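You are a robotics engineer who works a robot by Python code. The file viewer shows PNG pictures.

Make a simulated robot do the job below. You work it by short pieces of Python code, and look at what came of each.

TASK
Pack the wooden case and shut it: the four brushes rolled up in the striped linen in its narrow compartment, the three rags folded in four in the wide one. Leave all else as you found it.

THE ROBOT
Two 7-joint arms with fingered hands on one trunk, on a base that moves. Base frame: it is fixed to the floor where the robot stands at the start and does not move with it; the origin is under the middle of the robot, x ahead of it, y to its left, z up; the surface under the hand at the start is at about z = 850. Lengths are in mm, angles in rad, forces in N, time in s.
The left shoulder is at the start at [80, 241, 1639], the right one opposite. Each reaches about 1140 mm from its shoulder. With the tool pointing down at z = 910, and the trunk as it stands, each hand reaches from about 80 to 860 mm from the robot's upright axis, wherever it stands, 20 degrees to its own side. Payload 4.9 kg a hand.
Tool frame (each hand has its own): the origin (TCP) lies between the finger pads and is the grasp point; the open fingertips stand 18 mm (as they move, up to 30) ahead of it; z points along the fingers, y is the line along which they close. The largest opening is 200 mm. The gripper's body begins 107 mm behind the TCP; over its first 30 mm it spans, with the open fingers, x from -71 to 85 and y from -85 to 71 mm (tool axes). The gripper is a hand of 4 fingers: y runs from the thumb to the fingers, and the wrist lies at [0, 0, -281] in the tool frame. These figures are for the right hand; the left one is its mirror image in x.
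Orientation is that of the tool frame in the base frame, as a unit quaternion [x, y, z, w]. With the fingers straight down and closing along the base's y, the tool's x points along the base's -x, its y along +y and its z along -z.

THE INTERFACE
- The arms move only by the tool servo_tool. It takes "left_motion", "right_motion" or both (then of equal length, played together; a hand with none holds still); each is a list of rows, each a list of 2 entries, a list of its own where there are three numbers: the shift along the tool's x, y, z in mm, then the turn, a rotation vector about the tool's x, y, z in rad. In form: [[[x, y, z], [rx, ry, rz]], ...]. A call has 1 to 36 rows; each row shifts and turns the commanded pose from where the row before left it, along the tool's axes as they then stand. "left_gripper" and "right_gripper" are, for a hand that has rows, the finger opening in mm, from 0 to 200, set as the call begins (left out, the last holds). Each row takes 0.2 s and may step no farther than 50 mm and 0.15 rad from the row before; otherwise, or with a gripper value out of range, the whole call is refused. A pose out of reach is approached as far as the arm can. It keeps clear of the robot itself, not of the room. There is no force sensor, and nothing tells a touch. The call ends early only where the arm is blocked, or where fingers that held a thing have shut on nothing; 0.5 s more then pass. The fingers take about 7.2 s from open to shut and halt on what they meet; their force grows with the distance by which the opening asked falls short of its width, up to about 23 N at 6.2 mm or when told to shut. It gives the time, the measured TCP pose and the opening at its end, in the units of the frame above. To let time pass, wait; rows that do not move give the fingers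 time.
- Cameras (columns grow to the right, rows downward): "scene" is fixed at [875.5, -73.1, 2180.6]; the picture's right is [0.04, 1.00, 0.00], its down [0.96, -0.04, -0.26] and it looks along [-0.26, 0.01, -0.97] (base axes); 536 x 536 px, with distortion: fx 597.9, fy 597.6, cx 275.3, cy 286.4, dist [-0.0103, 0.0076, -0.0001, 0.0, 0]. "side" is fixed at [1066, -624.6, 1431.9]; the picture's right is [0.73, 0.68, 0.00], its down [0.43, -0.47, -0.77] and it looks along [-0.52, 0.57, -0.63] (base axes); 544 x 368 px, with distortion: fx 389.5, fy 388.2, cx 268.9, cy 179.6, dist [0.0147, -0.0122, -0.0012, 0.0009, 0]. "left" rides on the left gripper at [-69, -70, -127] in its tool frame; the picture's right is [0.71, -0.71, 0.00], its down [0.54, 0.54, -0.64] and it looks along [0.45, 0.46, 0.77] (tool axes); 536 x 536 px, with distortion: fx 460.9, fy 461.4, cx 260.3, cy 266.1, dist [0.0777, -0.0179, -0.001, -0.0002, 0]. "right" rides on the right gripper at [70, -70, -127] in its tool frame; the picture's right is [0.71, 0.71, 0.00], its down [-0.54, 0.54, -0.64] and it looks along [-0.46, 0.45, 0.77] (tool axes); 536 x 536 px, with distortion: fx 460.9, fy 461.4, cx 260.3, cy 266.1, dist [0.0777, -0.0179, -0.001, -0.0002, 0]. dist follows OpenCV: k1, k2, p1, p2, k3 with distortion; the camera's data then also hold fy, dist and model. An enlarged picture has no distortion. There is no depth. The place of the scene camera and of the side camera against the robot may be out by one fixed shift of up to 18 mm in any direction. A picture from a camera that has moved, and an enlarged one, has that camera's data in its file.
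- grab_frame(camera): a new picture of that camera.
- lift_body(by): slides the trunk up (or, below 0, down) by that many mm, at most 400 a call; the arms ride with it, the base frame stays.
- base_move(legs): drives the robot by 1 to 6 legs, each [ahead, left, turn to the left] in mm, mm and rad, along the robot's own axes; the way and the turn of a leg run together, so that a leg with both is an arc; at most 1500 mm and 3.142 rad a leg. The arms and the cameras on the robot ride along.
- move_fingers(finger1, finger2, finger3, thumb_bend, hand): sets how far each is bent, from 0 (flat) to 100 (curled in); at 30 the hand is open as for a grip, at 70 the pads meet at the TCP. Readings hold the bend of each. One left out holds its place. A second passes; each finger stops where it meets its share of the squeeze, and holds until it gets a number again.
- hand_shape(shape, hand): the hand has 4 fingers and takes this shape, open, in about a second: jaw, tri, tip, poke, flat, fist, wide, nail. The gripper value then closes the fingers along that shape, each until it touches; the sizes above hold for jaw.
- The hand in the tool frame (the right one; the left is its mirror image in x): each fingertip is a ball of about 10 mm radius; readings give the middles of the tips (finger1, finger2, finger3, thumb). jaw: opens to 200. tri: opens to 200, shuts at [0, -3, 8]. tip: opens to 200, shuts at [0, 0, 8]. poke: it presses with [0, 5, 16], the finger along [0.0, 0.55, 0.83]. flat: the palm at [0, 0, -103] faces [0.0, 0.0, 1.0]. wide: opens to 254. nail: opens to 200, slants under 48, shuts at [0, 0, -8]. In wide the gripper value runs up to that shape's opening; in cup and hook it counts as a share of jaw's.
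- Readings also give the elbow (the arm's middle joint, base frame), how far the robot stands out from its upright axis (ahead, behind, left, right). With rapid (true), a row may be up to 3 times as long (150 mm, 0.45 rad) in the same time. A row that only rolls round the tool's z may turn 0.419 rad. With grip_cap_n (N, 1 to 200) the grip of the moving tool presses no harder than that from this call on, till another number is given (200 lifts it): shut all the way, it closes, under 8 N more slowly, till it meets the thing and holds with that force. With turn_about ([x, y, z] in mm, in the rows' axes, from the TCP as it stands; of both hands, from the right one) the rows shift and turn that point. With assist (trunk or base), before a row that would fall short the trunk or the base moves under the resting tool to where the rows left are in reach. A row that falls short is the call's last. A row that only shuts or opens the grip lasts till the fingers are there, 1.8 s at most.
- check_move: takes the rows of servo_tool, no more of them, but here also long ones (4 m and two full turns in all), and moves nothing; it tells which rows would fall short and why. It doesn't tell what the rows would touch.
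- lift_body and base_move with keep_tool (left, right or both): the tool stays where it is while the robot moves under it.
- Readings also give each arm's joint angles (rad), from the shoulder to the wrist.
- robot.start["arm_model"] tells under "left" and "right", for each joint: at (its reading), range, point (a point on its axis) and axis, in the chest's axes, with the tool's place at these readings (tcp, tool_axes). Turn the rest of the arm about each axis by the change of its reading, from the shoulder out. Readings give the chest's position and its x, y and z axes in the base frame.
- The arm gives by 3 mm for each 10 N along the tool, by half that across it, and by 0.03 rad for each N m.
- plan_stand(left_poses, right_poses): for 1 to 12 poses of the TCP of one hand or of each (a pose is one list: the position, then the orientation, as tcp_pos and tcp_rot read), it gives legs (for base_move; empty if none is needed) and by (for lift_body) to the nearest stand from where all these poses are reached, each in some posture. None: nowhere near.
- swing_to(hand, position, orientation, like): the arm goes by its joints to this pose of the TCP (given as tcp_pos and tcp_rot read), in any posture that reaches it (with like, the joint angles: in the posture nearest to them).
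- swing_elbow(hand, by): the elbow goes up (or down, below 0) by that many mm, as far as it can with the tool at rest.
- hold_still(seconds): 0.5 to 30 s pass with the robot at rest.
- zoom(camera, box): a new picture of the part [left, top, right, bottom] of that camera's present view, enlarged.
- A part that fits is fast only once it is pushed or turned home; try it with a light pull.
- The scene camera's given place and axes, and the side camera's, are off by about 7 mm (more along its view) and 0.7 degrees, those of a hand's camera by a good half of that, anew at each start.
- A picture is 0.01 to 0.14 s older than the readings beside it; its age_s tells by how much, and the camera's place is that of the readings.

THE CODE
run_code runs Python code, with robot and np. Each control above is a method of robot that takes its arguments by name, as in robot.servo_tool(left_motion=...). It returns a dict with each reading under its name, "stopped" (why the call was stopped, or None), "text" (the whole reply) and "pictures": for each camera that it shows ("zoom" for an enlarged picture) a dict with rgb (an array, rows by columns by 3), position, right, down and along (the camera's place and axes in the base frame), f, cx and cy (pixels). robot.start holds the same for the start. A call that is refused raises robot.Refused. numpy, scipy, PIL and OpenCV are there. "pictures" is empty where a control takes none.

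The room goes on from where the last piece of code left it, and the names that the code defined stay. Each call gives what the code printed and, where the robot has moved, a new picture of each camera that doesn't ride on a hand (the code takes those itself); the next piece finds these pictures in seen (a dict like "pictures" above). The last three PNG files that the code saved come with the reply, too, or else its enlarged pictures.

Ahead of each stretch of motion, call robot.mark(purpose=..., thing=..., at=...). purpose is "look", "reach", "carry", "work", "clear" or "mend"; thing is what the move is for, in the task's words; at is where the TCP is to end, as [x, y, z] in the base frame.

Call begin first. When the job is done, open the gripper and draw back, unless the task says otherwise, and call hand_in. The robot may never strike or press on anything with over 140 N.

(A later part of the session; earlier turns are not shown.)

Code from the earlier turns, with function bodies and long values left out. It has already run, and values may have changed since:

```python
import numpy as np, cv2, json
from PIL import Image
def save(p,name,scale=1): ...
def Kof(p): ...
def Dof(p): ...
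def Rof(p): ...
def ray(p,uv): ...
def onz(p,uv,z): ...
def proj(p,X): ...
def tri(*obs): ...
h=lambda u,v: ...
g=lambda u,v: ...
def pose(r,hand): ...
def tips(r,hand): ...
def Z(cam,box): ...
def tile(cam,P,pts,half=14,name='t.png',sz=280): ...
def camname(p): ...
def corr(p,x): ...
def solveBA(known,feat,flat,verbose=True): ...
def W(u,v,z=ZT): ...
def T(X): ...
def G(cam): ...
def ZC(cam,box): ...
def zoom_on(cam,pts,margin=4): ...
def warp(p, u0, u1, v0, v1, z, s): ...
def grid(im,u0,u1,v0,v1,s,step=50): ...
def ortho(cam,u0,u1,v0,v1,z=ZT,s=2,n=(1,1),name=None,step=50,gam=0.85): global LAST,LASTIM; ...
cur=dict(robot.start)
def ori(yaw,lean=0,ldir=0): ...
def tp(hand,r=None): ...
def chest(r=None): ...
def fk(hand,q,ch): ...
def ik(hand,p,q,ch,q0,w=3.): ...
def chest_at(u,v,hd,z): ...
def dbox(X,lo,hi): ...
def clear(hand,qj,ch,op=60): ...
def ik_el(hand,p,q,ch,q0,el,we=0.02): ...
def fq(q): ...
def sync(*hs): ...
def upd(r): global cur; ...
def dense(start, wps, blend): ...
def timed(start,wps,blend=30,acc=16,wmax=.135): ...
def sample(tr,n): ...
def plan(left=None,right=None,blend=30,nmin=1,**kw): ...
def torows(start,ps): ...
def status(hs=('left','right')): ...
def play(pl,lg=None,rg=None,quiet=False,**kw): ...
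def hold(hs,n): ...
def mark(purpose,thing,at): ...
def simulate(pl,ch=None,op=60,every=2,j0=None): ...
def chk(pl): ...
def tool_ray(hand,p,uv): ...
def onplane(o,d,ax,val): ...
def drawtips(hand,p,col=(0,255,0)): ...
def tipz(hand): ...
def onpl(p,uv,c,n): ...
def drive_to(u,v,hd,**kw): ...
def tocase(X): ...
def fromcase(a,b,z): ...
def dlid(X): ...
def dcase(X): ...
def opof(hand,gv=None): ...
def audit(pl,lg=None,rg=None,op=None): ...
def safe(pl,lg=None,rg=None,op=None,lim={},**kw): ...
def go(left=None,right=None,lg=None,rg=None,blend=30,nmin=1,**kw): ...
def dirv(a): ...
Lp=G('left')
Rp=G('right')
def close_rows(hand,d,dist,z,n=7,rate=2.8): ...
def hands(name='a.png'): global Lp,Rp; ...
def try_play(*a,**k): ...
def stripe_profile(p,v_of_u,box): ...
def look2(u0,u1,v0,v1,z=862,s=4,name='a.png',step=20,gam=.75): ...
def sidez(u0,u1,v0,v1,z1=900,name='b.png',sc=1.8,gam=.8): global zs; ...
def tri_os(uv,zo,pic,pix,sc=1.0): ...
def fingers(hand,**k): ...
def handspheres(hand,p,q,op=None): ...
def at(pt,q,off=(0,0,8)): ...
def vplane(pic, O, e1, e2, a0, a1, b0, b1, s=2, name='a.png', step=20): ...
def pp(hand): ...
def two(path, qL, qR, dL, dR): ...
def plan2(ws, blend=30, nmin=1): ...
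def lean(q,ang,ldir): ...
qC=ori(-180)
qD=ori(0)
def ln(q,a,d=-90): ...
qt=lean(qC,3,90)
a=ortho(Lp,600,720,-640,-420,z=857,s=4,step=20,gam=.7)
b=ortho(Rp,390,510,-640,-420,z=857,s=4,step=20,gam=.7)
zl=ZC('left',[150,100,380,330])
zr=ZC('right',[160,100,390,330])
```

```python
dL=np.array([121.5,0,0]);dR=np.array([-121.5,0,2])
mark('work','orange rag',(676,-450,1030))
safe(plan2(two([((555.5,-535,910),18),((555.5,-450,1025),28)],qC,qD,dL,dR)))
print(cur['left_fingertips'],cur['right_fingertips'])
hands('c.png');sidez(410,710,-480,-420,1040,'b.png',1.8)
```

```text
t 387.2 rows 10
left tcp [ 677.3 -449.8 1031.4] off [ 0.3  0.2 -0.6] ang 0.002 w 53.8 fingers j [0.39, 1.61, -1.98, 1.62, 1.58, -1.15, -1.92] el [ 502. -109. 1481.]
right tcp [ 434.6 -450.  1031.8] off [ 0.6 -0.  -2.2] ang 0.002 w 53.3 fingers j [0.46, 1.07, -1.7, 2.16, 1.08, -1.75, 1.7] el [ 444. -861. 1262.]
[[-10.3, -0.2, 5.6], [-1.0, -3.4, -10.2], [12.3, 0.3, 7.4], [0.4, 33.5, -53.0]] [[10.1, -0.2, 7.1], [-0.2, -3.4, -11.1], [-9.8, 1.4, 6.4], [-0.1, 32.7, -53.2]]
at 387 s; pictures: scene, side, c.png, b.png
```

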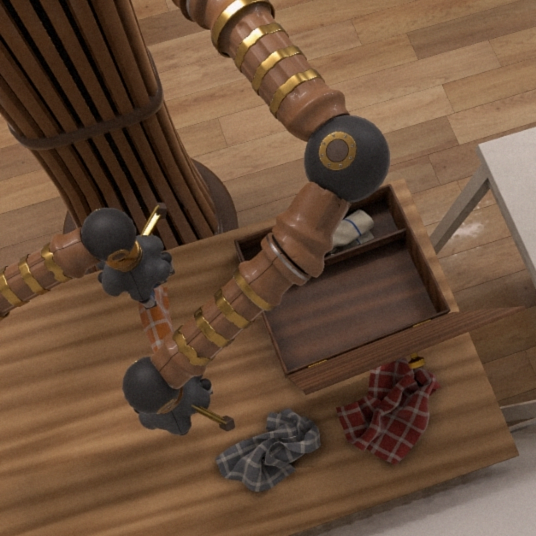

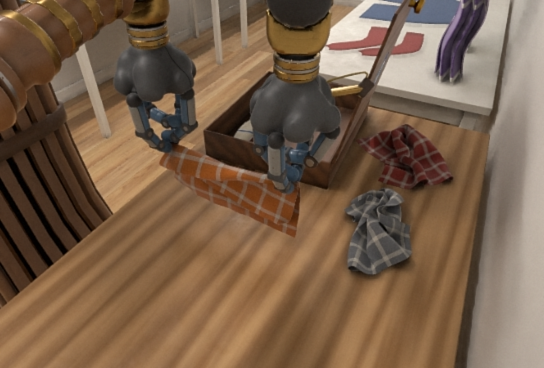

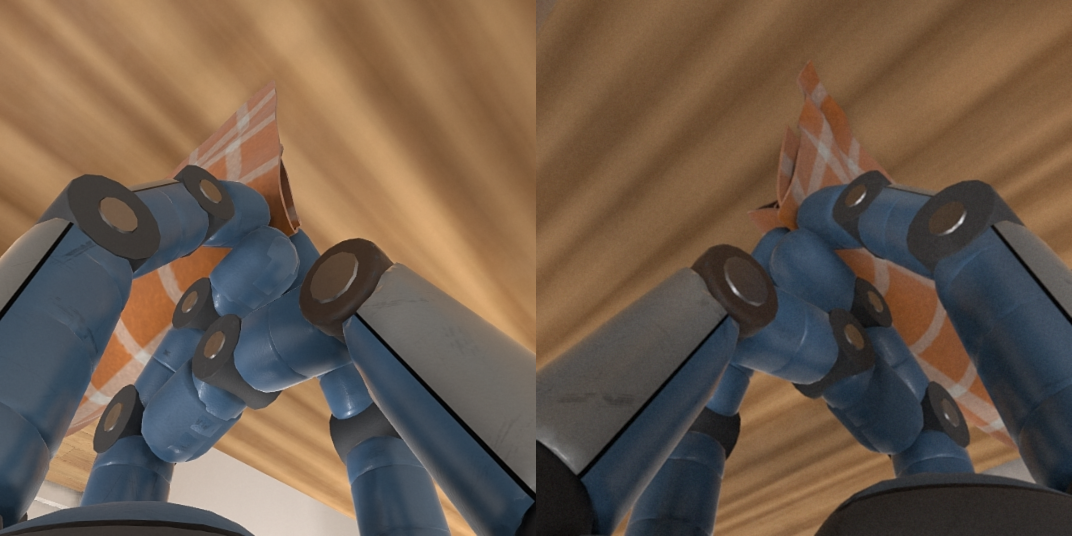

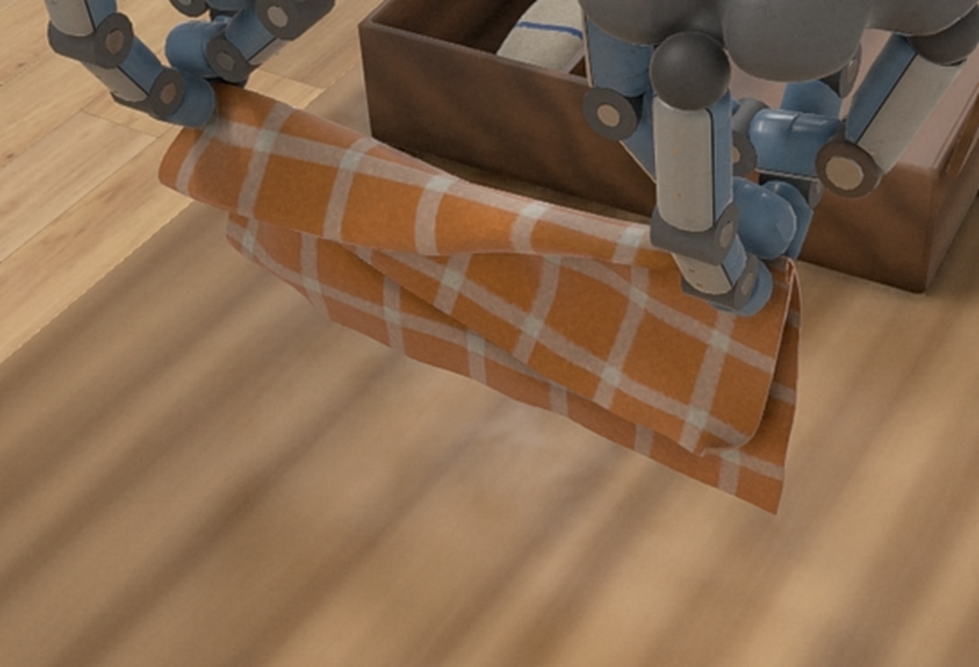

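```python
mark('mend','orange rag',(677,-600,884))
safe(plan2(two([((555.5,-465,990),25),((555.5,-560,905),25),((555.5,-600,876),15)],qC,qD,dL,dR)))
fingers('left',finger1=63,finger3=63);fingers('right',finger1=63,finger3=63)
safe(plan2(two([((555.5,-596,903),14),((555.5,-530,903),18)],qC,qD,dL,dR),blend=12))
hands('c.png');sidez(410,710,-640,-460,900,'b.png',1.6)
a=ortho(Lp,600,720,-640,-440,z=855,s=4,step=20,gam=.7);b=ortho(Rp,390,510,-640,-440,z=855,s=4,step=20,gam=.7)
Image.fromarray(np.vstack([a,b])).save('a.png')
```

```text
t 390.6 rows 11
left tcp [ 677.7 -600.6  883.4] off [ 0.7 -0.6  0.4] ang 0.002 w 53.8 fingers j [0.01, 1.35, -2.02, 1.17, 1.53, -1.07, -1.92] el [ 507. -274. 1366.]
right tcp [ 434.1 -601.3  883.2] off [ 0.1 -1.3 -1.8] ang 0.002 w 53.1 fingers j [0.89, 1.06, -2.11, 2.13, 0.85, -1.45, 1.44] el [ 343. -998. 1244.]
left 391.9 [[-26.6, -0.7, 8.1], [-1.0, -3.2, -9.5], [26.6, 0.4, 7.6], [0.4, 33.5, -53.0]] [63.0, 78.0, 63.0, 100.0] None
right 393.2 [[26.1, 0.5, 8.6], [0.0, -2.7, -10.9], [-26.6, -0.8, 8.2], [-0.2, 32.8, -53.0]] [63.0, 79.0, 63.0, 100.0] None
t 395.1 rows 7
left tcp [ 677.6 -530.5  910.2] off [ 0.6 -0.5  0.2] ang 0.003 w 59.4 fingers j [0.17, 1.42, -2.05, 1.36, 1.51, -1.07, -1.9] el [ 513. -203. 1395.]
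right tcp [ 434.7 -530.3  909.7] off [ 0.7 -0.3 -2.3] ang 0.004 w 59.0 fingers j [0.71, 1.02, -1.99, 2.11, 0.89, -1.54, 1.53] el [ 382. -939. 1231.]
at 395 s; pictures: scene, side, c.png, b.png, a.png
```

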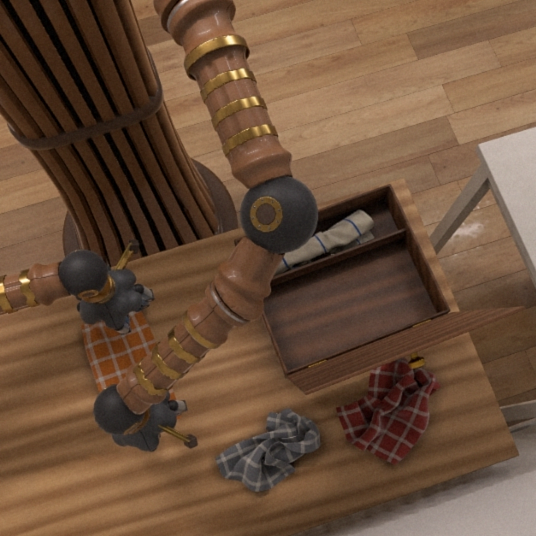

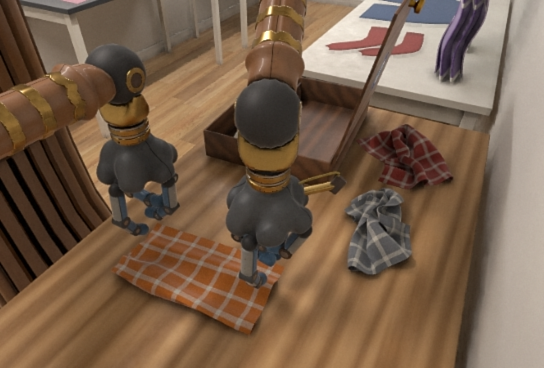

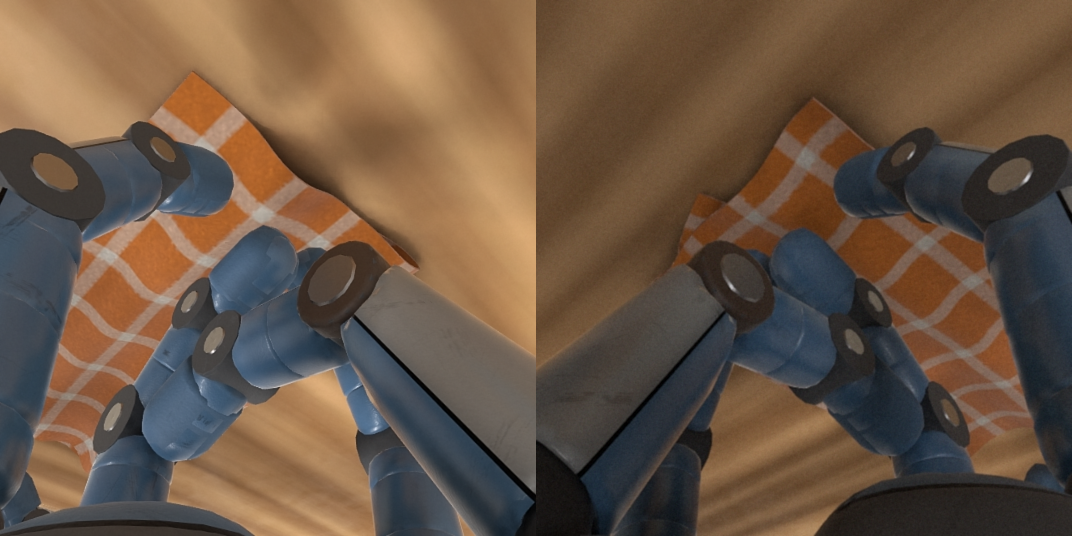

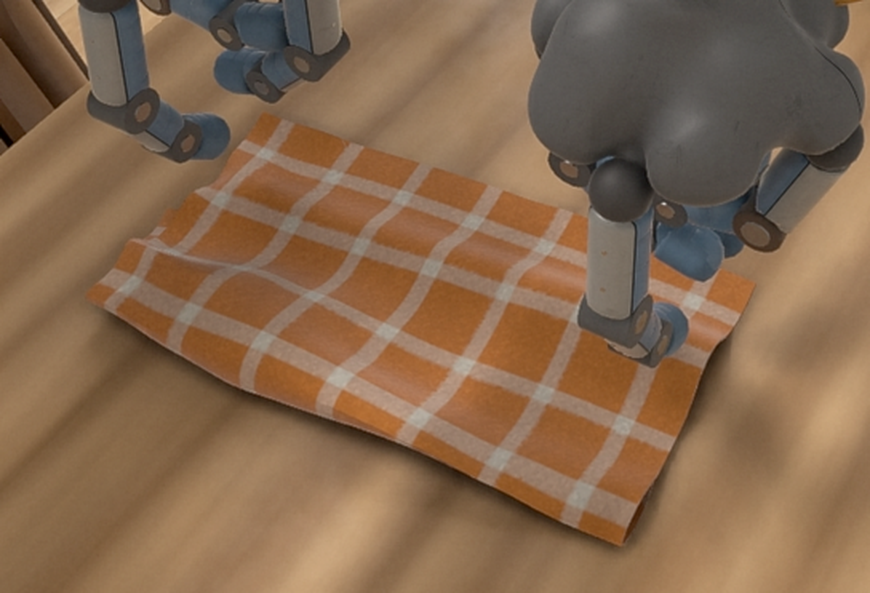

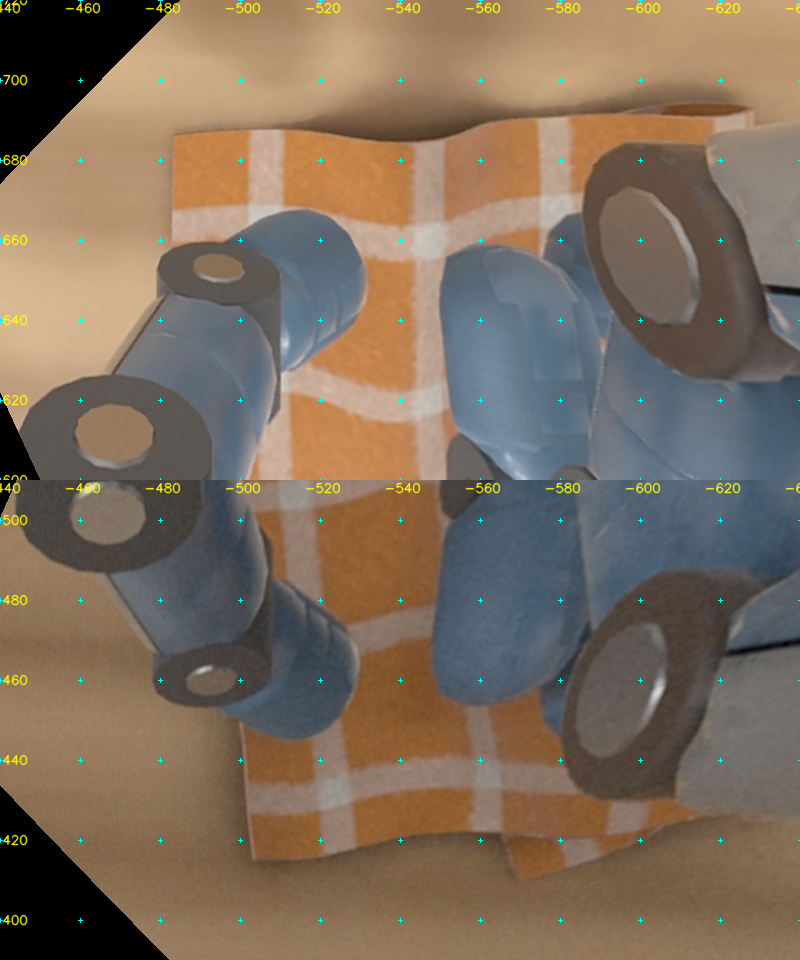

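```python
qD1=ori(-4)
mark('reach','orange rag',(673,-522,869))
go(left=[(at((673,-521.5,860.5),qC),qC,9)],right=[(at((429,-541.5,862),qD1),qD1,9)])
print(tipz('left'),tipz('right'))
fingers('left',finger1=74,finger3=74);fingers('right',finger1=74,finger3=74)
play(hold(['left','right'],2));print(cur['left_fingertips'],cur['right_fingertips'])
zl=ZC('left',[150,100,380,330]); zr=ZC('right',[160,100,390,330])
save(np.hstack([(255*(z['rgb']/255.)**.65).astype(np.uint8) for z in (zl,zr)]),'c.png',1.5)
```

```text
t 396.6 rows 5
left tcp [ 673.7 -522.8  871. ] off [ 0.7 -1.3  2.5] ang 0.005 w 59.0 fingers j [0.17, 1.36, -2.08, 1.31, 1.48, -1.02, -1.92] el [ 507. -205. 1370.]
right tcp [ 429.2 -542.3  869.8] off [ 0.2 -0.8 -0.2] ang 0.002 w 59.0 fingers j [0.76, 0.97, -2.06, 2.06, 0.82, -1.49, 1.56] el [ 360. -946. 1213.]
[[ 674.5 -496.3  862.8]
 [ 675.9 -523.   882.5]
 [ 672.6 -548.5  863.1]
 [ 640.1 -523.   923.9]] [[ 431.  -515.2  862.3]
 [ 426.6 -542.1  880.7]
 [ 428.  -568.   863. ]
 [ 462.  -544.8  922.7]]
left 397.9 [[-12.7, 0.2, 7.2], [0.2, -2.2, -11.5], [9.7, -0.3, 6.3], [0.4, 33.5, -53.0]] [70.0, 79.0, 70.0, 100.0] None
right 399.2 [[10.0, 0.1, 7.4], [0.0, -2.7, -10.9], [-10.4, 0.5, 6.1], [0.1, 33.2, -53.0]] [70.0, 79.0, 71.0, 100.0] None
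t 399.9 rows 2
left tcp [ 673.6 -522.1  870.3] off [ 0.6 -0.6  1.8] ang 0.004 w 54.8 fingers j [0.17, 1.36, -2.08, 1.31, 1.48, -1.03, -1.92] el [ 507. -205. 1370.]
right tcp [ 429.3 -542.   868.9] off [ 0.3 -0.5 -1.1] ang 0.004 w 53.5 fingers j [0.76, 0.97, -2.06, 2.06, 0.82, -1.49, 1.56] el [ 360. -946. 1213.]
[[-12.7, 0.2, 7.2], [0.2, -2.2, -11.5], [10.4, -0.1, 6.7], [0.4, 33.5, -53.0]] [[10.0, 0.1, 7.4], [0.0, -2.7, -10.9], [-10.4, 0.5, 6.1], [0.1, 33.2, -53.0]]
at 400 s; pictures: scene, side, c.png
```

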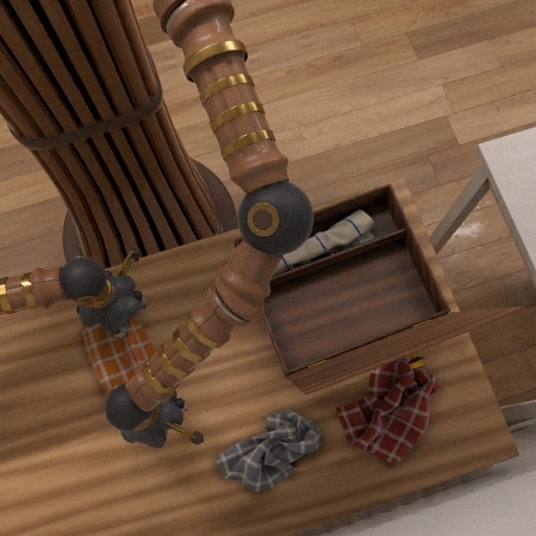

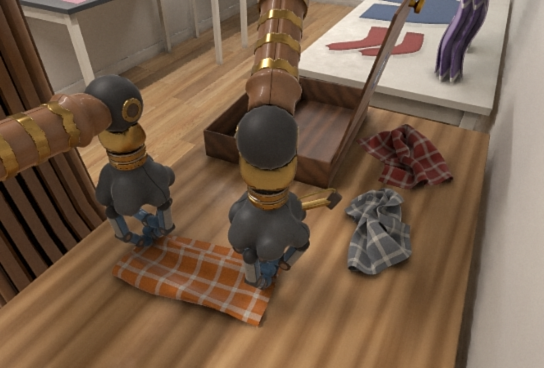

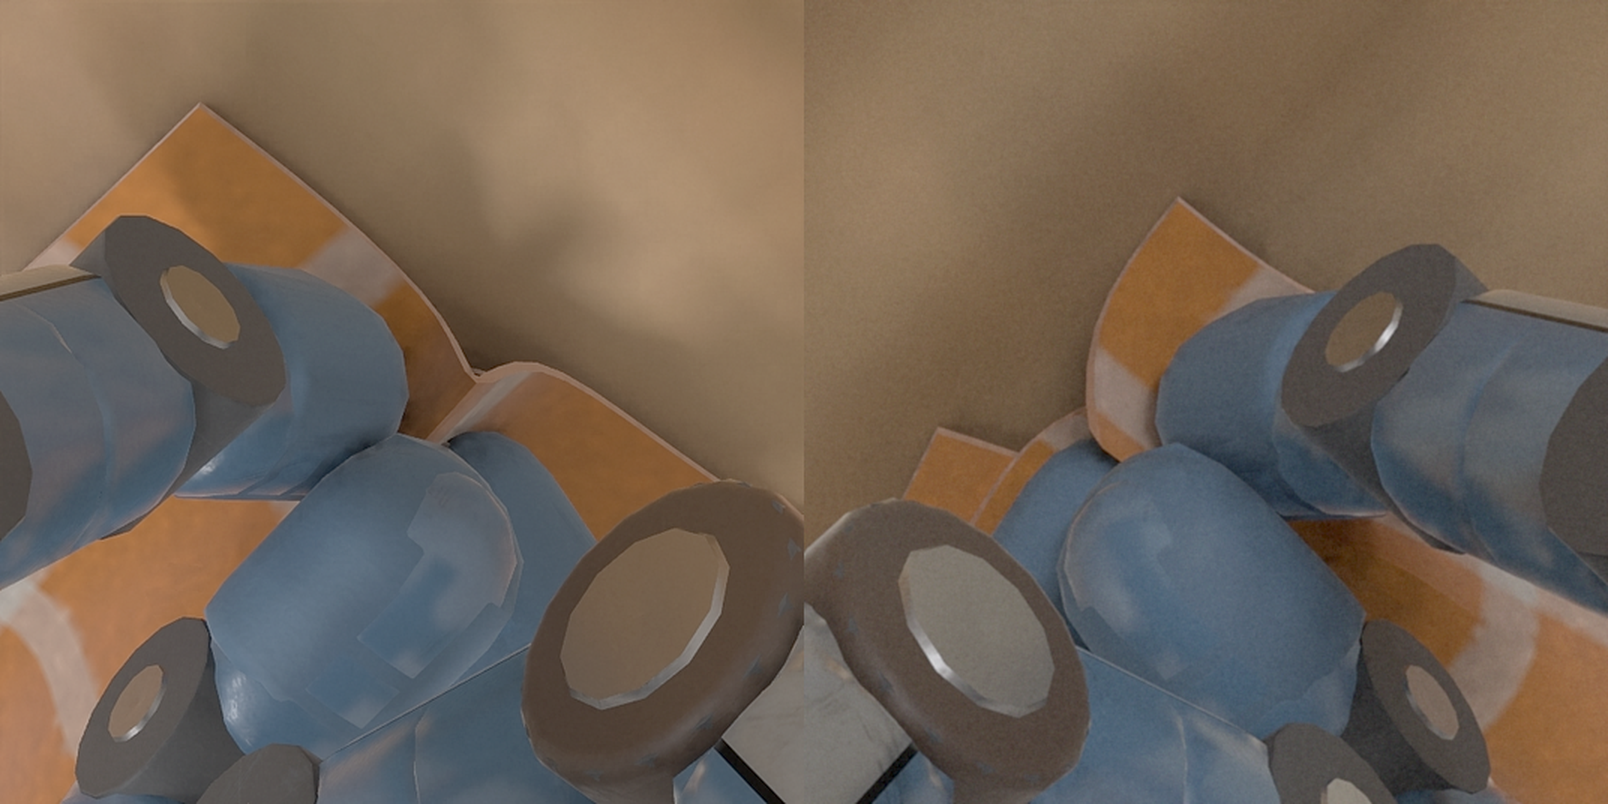

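```python
dL=np.array([122,0,0]);dR=np.array([-122,0,2])
mark('work','orange rag',(673,-480,990))
safe(plan2(two([((551.5,-527,900),15),((551.5,-480,985),26)],qC,qD,dL,dR)))
print(cur['left_fingertips'],cur['right_fingertips'])
hands('c.png');sidez(410,710,-600,-440,1000,'b.png',1.8)
```

```text
t 402.1 rows 8
left tcp [ 674.  -480.4  992.5] off [ 0.5 -0.4  0.5] ang 0.003 w 53.8 fingers j [0.32, 1.55, -2.01, 1.56, 1.54, -1.13, -1.89] el [ 509. -139. 1453.]
right tcp [ 430.3 -479.8  992.6] off [ 0.8  0.2 -1.4] ang 0.000 w 53.8 fingers j [0.56, 1.03, -1.8, 2.18, 1.0, -1.7, 1.64] el [ 418. -893. 1244.]
[[-10.4, -0.2, 7.3], [0.2, -2.2, -11.5], [10.4, -0.8, 6.4], [0.4, 33.5, -53.0]] [[10.0, 0.1, 7.4], [0.3, -3.8, -10.7], [-10.4, 0.5, 6.1], [0.1, 33.2, -53.0]]
at 403 s; pictures: scene, side, c.png, b.png
```

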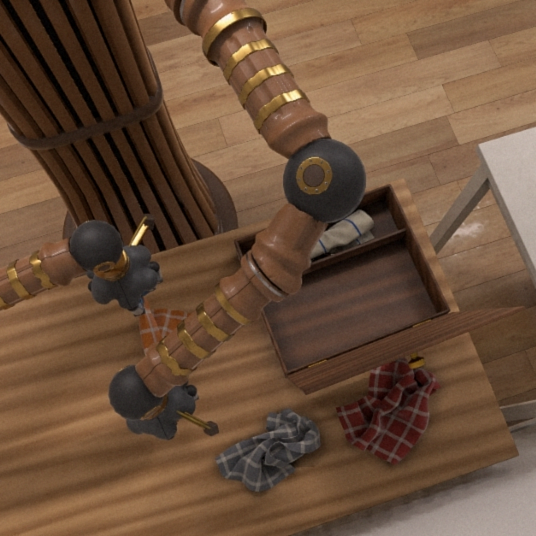

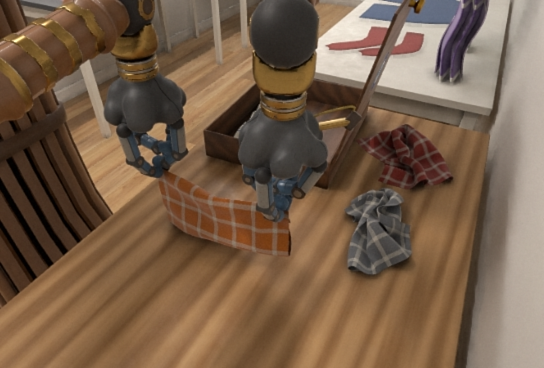

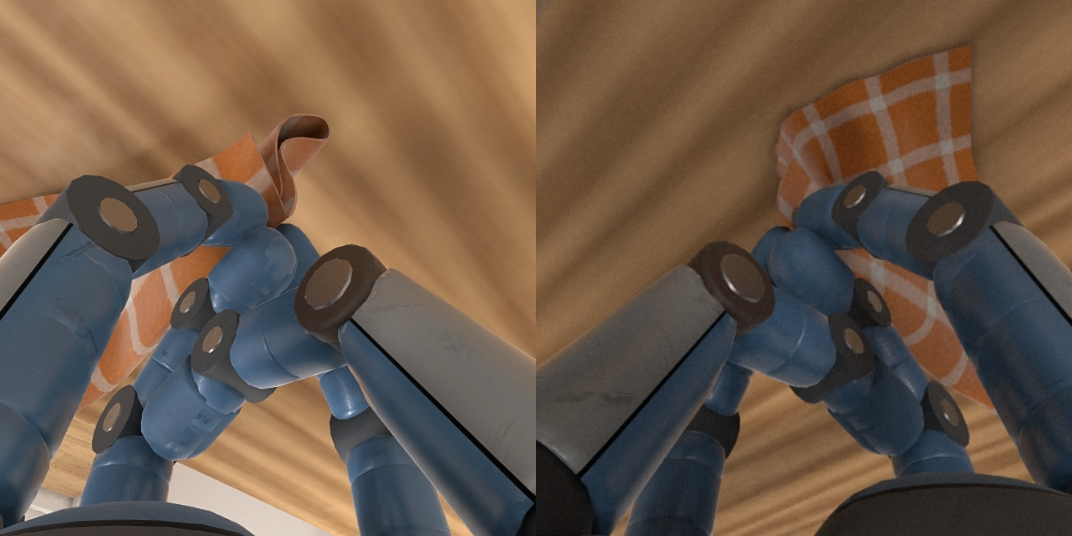

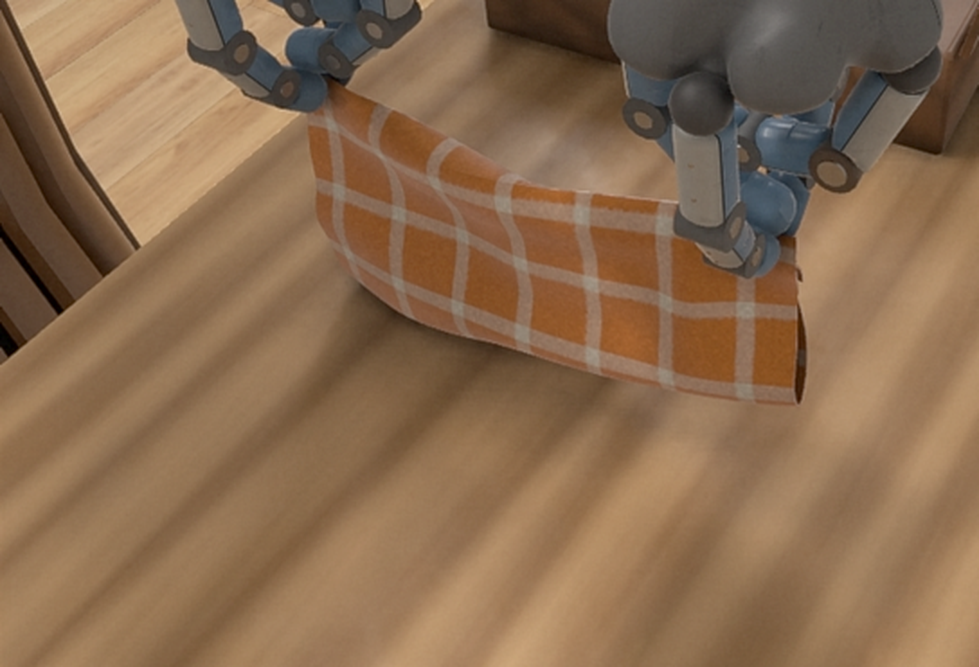

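```python
zl=ZC('left',[220,100,350,250]); save((255*(zl['rgb']/255.)**.65).astype(np.uint8),'a.png',1.7)
sidez(660,700,-500,-460,1000,'b.png',1.6)
zr=ZC('right',[300,150,536,420]); save((255*(zr['rgb']/255.)**.65).astype(np.uint8),'c.png',1.4)
```

```text
at 407 s; pictures: a.png, b.png, c.png
```

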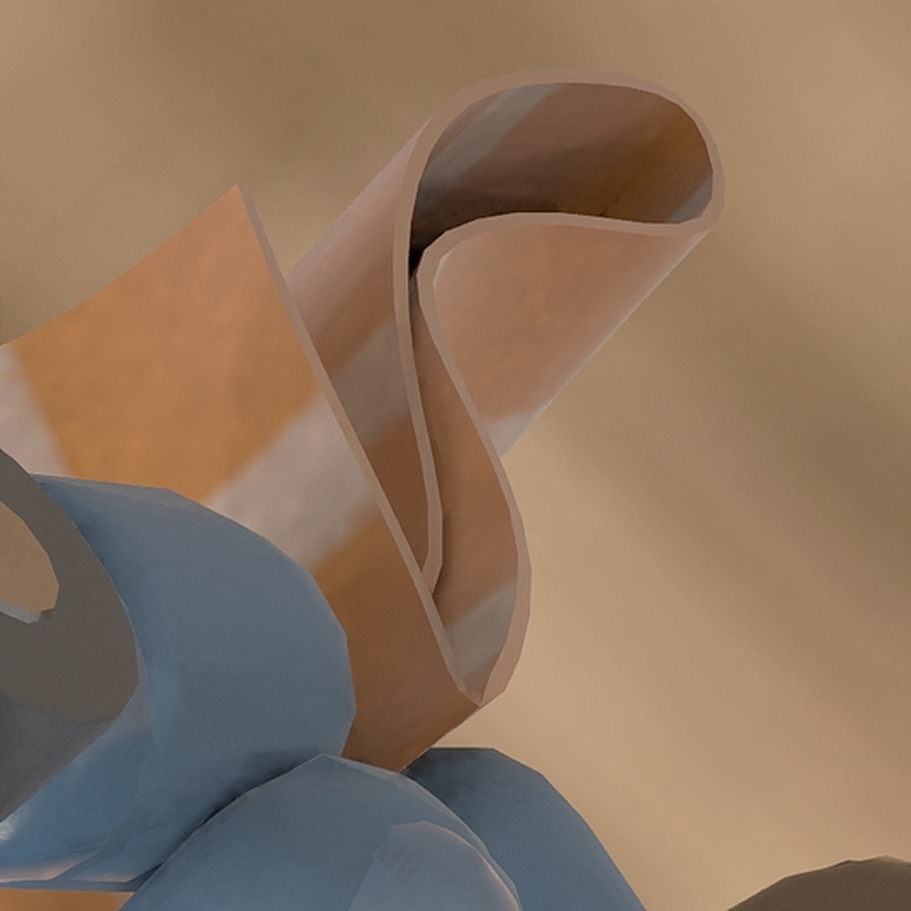

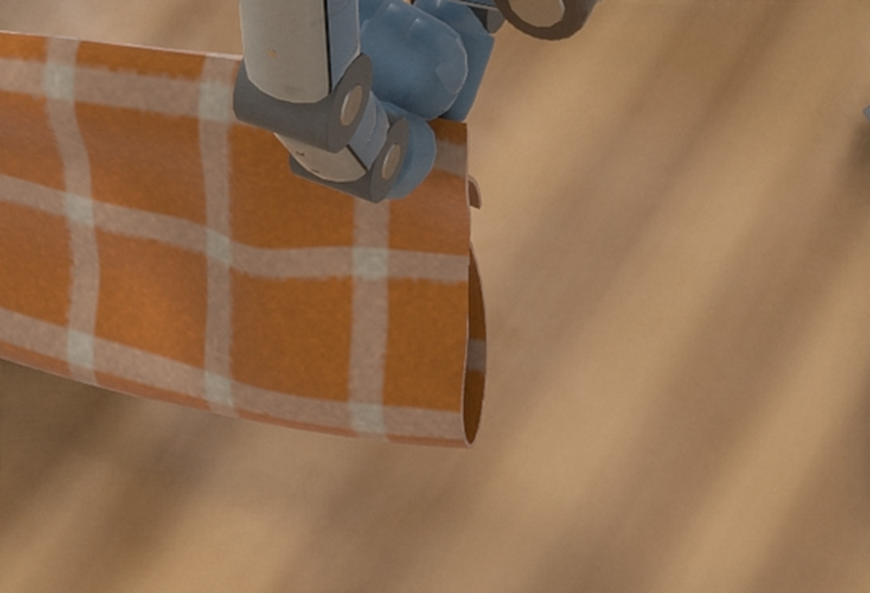

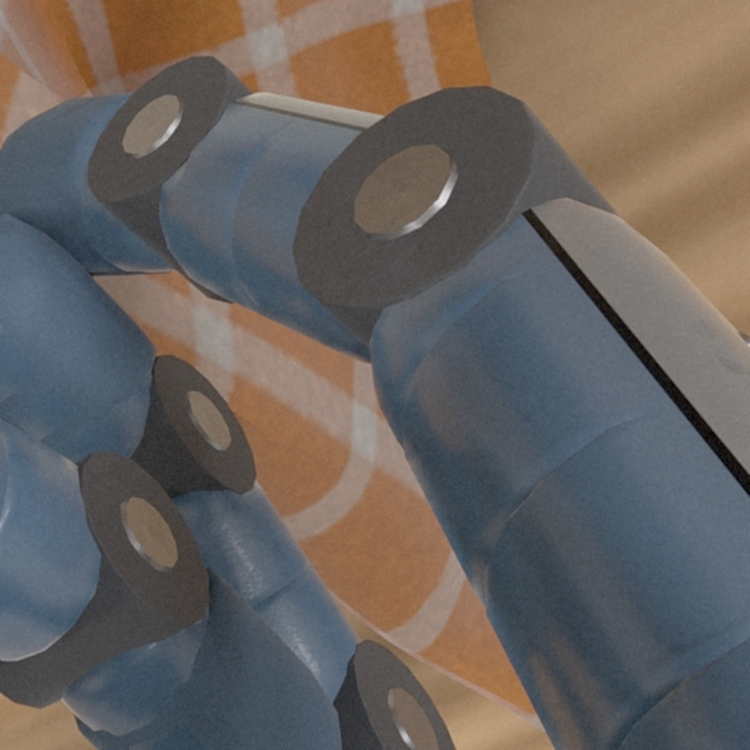

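```python
mark('mend','orange rag',(673,-430,872))
l1=ln(qC,15)
safe(plan2(dict(left=[(at((673,-440,925),l1,(0,0,7)),l1,22),(at((673,-418,890),l1,(0,0,7)),l1,14),(at((673,-428,863),qC,(0,0,7)),qC,8)],
 right=[(at((432,-455,950),qD,(0,0,7)),qD,22),(at((434,-440,925),qD,(0,0,7)),qD,14),(at((434,-440,915),qD,(0,0,7)),qD,8)]),blend=14))
fingers('left',finger1=62,finger3=66)
go(left=[(at((673,-428,895),qC),qC,12)])
hands('c.png');sidez(410,710,-560,-380,900,'b.png',1.6)
a=ortho(Lp,580,720,-560,-340,z=854,s=4,step=20,gam=.7,name='a.png')
```

```text
t 410.8 rows 12
left tcp [ 673.5 -427.6  871.3] off [0.5 0.4 1.3] ang 0.004 w 54.2 fingers j [0.35, 1.4, -2.13, 1.44, 1.44, -1.0, -1.97] el [ 495. -126. 1382.]
right tcp [ 435.  -439.7  920.1] off [ 1.   0.3 -1.9] ang 0.000 w 53.8 fingers j [0.48, 0.96, -1.86, 2.01, 0.9, -1.6, 1.61] el [ 415. -854. 1216.]
left 412.1 [[-29.3, -0.2, 8.4], [0.2, -3.5, -11.4], [15.7, -0.6, 6.6], [0.4, 33.5, -53.0]] [62.0, 79.0, 68.0, 100.0] None
t 413.1 rows 3
left tcp [ 673.1 -428.4  903.4] off [ 0.1 -0.4  0.4] ang 0.005 w 60.1 fingers j [0.36, 1.45, -2.12, 1.5, 1.47, -1.02, -1.95] el [ 499. -119. 1406.]
at 413 s; pictures: scene, side, c.png, b.png, a.png
```

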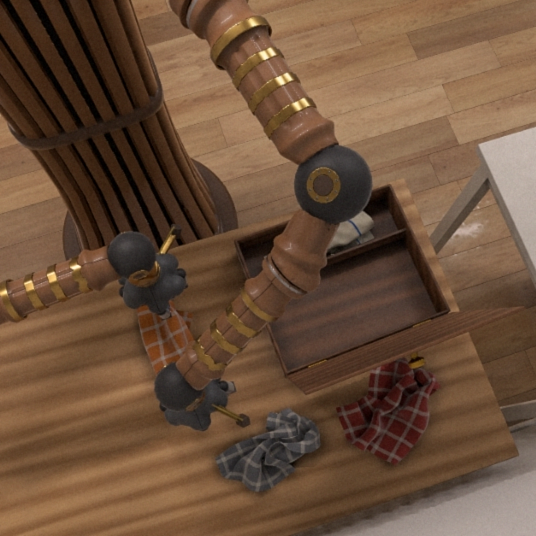

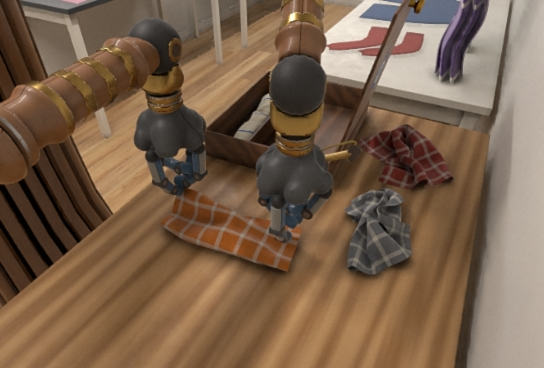

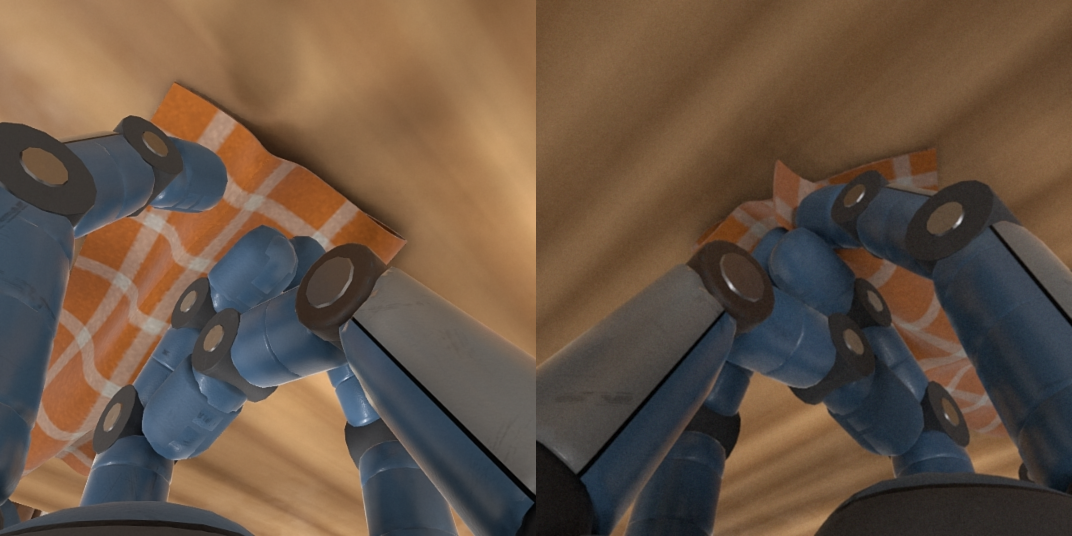

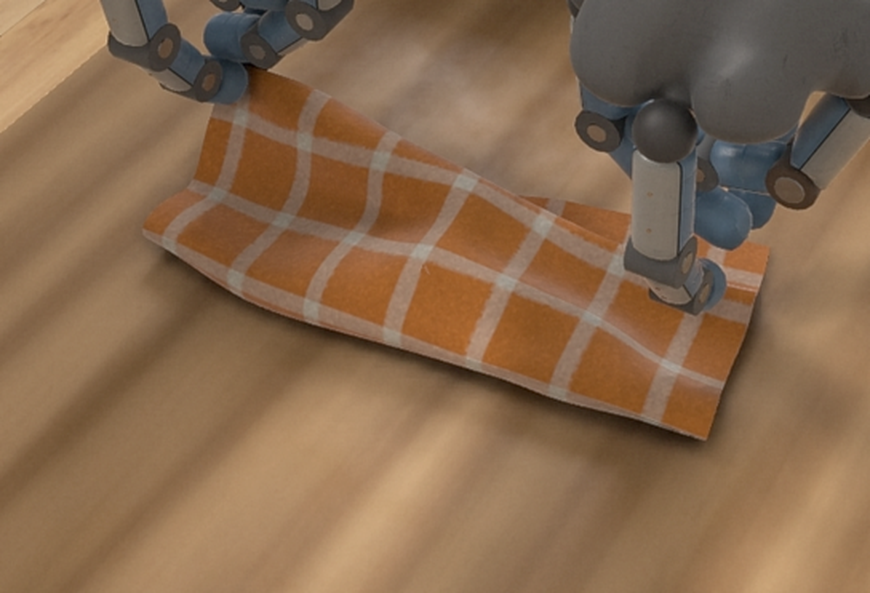

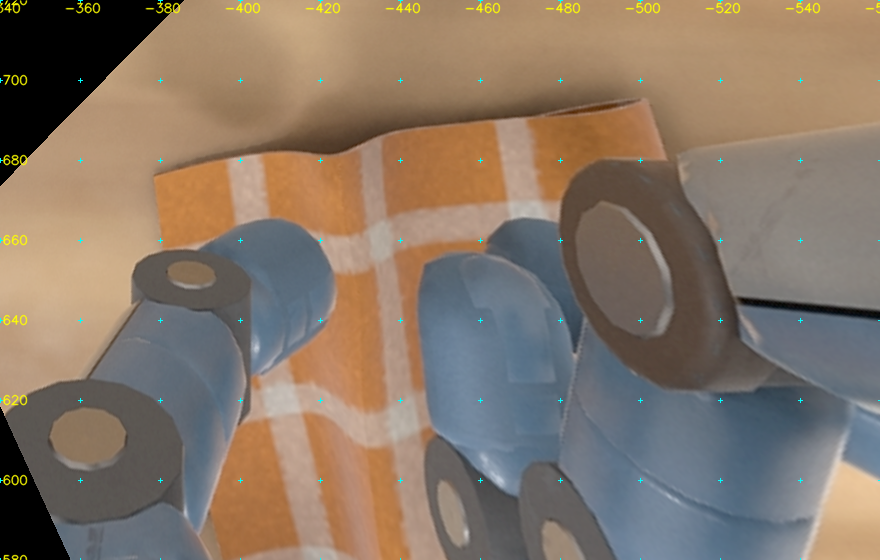

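```python
fingers('left',finger1=59,finger3=70)
q1=ori(-172)
mark('reach','orange rag',(671,-428,869))
go(left=[(at((670.5,-427.5,860.3),q1),q1,8)])
print(tipz('left'))
fingers('left',finger1=70)
fingers('left',finger1=74,finger3=74)
print(tipz('left'))
zl=ZC('left',[150,100,380,330]); save((255*(zl['rgb']/255.)**.65).astype(np.uint8),'a.png',1.5)
dL=np.array([121,0,0]);dR=np.array([-121,0,2])
mark('work','orange rag',(674,-420,990))
safe(plan2(dict(left=[(at((672,-428,900),q1,(0,0,7)),q1,14),(at((674,-420,985),qC,(0,0,7)),qC,26)],right=[(at((434,-436,935),qD,(0,0,7)),qD,14),(at((432,-420,987),qD,(0,0,7)),qD,26)])))
print(cur['left_fingertips'],cur['right_fingertips'])
hands('c.png');sidez(410,710,-540,-380,1000,'b.png',1.8)
```

```text
left 414.7 [[-37.3, 0.3, 7.6], [0.2, -3.5, -11.4], [10.8, 0.0, 7.7], [0.5, 33.4, -52.9]] [59.0, 79.0, 70.0, 100.0] None
t 416.2 rows 5
left tcp [ 671.4 -429.9  871. ] off [ 0.9 -2.4  2.7] ang 0.004 w 63.6 fingers j [0.35, 1.4, -2.13, 1.44, 1.45, -1.0, -1.83] el [ 496. -127. 1382.]
[[ 666.  -393.   863.3]
 [ 676.2 -428.4  882. ]
 [ 672.1 -438.3  863.6]
 [ 639.2 -434.3  923.8]]
left 417.5 [[-17.5, 0.1, 9.3], [-0.3, -3.0, -11.8], [8.4, 0.5, 7.4], [0.1, 32.5, -52.8]] [66.0, 79.0, 71.0, 100.0] None
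left 418.9 [[-12.7, -0.1, 7.6], [-1.3, -3.6, -11.2], [9.0, 0.4, 6.5], [0.1, 32.5, -52.8]] [70.0, 79.0, 71.0, 100.0] None
[[ 670.  -416.6  862.8]
 [ 675.  -427.3  881.6]
 [ 672.5 -438.1  863.9]
 [ 639.5 -433.5  923.2]]
t 421.0 rows 8
left tcp [ 674.2 -420.4  992.5] off [ 0.2 -0.4  0.5] ang 0.004 w 53.8 fingers j [0.42, 1.58, -2.04, 1.63, 1.55, -1.09, -1.94] el [ 496.  -92. 1465.]
right tcp [ 432.8 -420.1  992. ] off [ 0.8 -0.1 -2. ] ang 0.000 w 54.2 fingers j [0.4, 1.02, -1.73, 2.08, 1.01, -1.71, 1.69] el [ 439. -833. 1239.]
[[-10.7, 0.0, 6.5], [-0.4, -3.8, -10.8], [9.0, 0.4, 6.5], [0.1, 32.5, -52.8]] [[10.0, 0.1, 7.4], [-0.3, -4.8, -11.5], [-9.7, 0.3, 5.3], [0.1, 33.2, -53.0]]
at 422 s; pictures: scene, side, a.png, c.png, b.png
```

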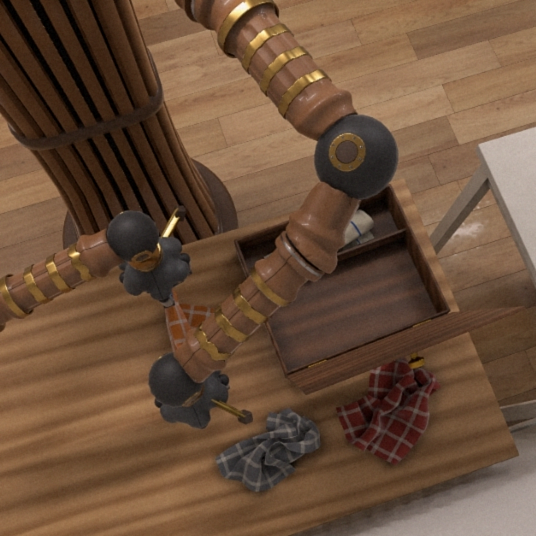

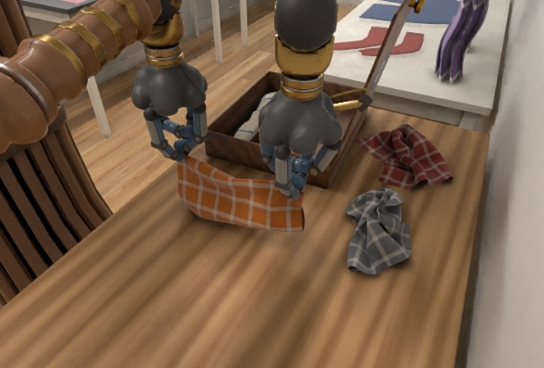

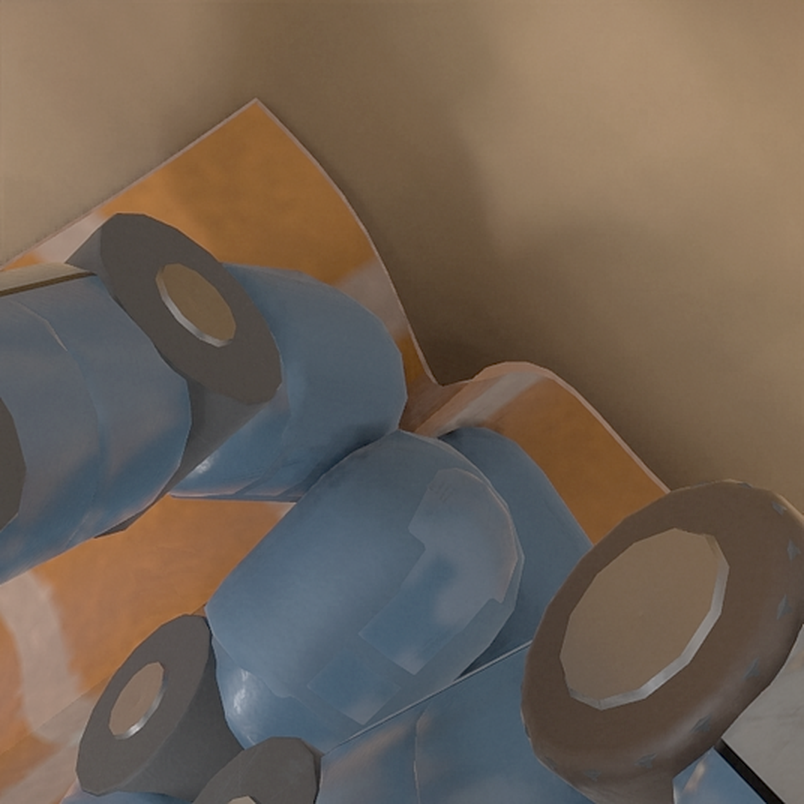

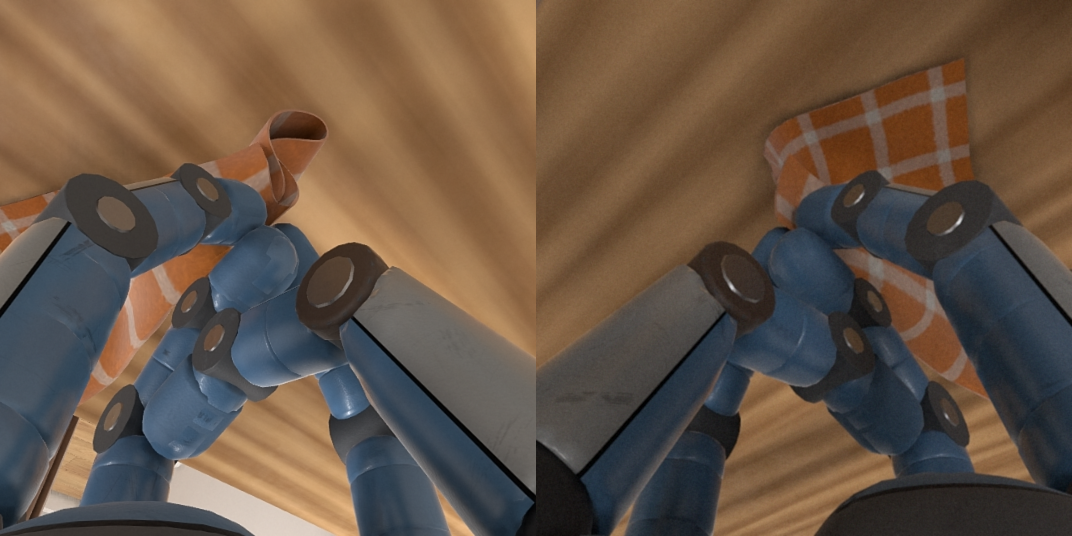

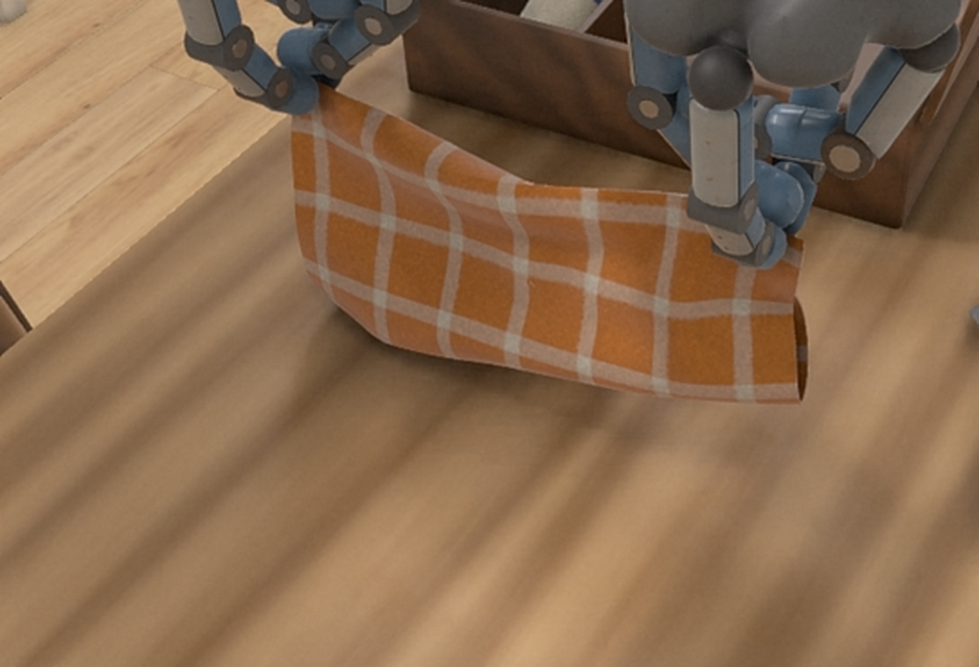

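```python
mark('mend','orange rag',(673,-400,872))
l1=ln(qC,15)
safe(plan2(dict(left=[(at((673,-405,925),l1,(0,0,7)),l1,22),(at((673,-392,890),l1,(0,0,7)),l1,14),(at((673,-402,863),qC,(0,0,7)),qC,8)],
 right=[(at((434,-420,945),qD,(0,0,7)),qD,22),(at((436,-415,915),qD,(0,0,7)),qD,14),(at((438,-415,895),qD,(0,0,7)),qD,8)]),blend=14))
fingers('left',finger1=63,finger3=64)
q2=ori(-85)
go(left=[(at((670,-398,893),ori(-172)),ori(-172),12),(at((645,-372,900),q2),q2,25)],blend=15)
hands('c.png');sidez(410,710,-530,-330,900,'b.png',1.6)
a=ortho(Lp,540,720,-500,-310,z=854,s=4,step=20,gam=.7,name='a.png')
```

```text
t 425.1 rows 11
left tcp [ 674.5 -401.9  872.1] off [1.5 0.1 2.1] ang 0.007 w 54.2 fingers j [0.39, 1.42, -2.15, 1.46, 1.45, -0.98, -1.99] el [ 493. -110. 1390.]
right tcp [ 438.7 -415.3  899.5] off [ 0.7 -0.3 -2.5] ang 0.003 w 53.8 fingers j [0.41, 0.94, -1.85, 1.93, 0.89, -1.57, 1.61] el [ 418. -829. 1209.]
left 426.4 [[-25.5, -0.8, 6.7], [-0.6, -2.9, -10.1], [21.5, -0.2, 6.2], [0.3, 32.5, -51.6]] [64.0, 78.0, 66.0, 100.0] None
t 430.4 rows 16
left tcp [ 646.  -372.3  908.4] off [ 1.  -0.3  0.4] ang 0.003 w 59.2 fingers j [0.53, 1.42, -2.08, 1.64, 1.36, -1.08, -0.29] el [ 471.  -53. 1394.]
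at 431 s; pictures: scene, side, c.png, b.png, a.png
```

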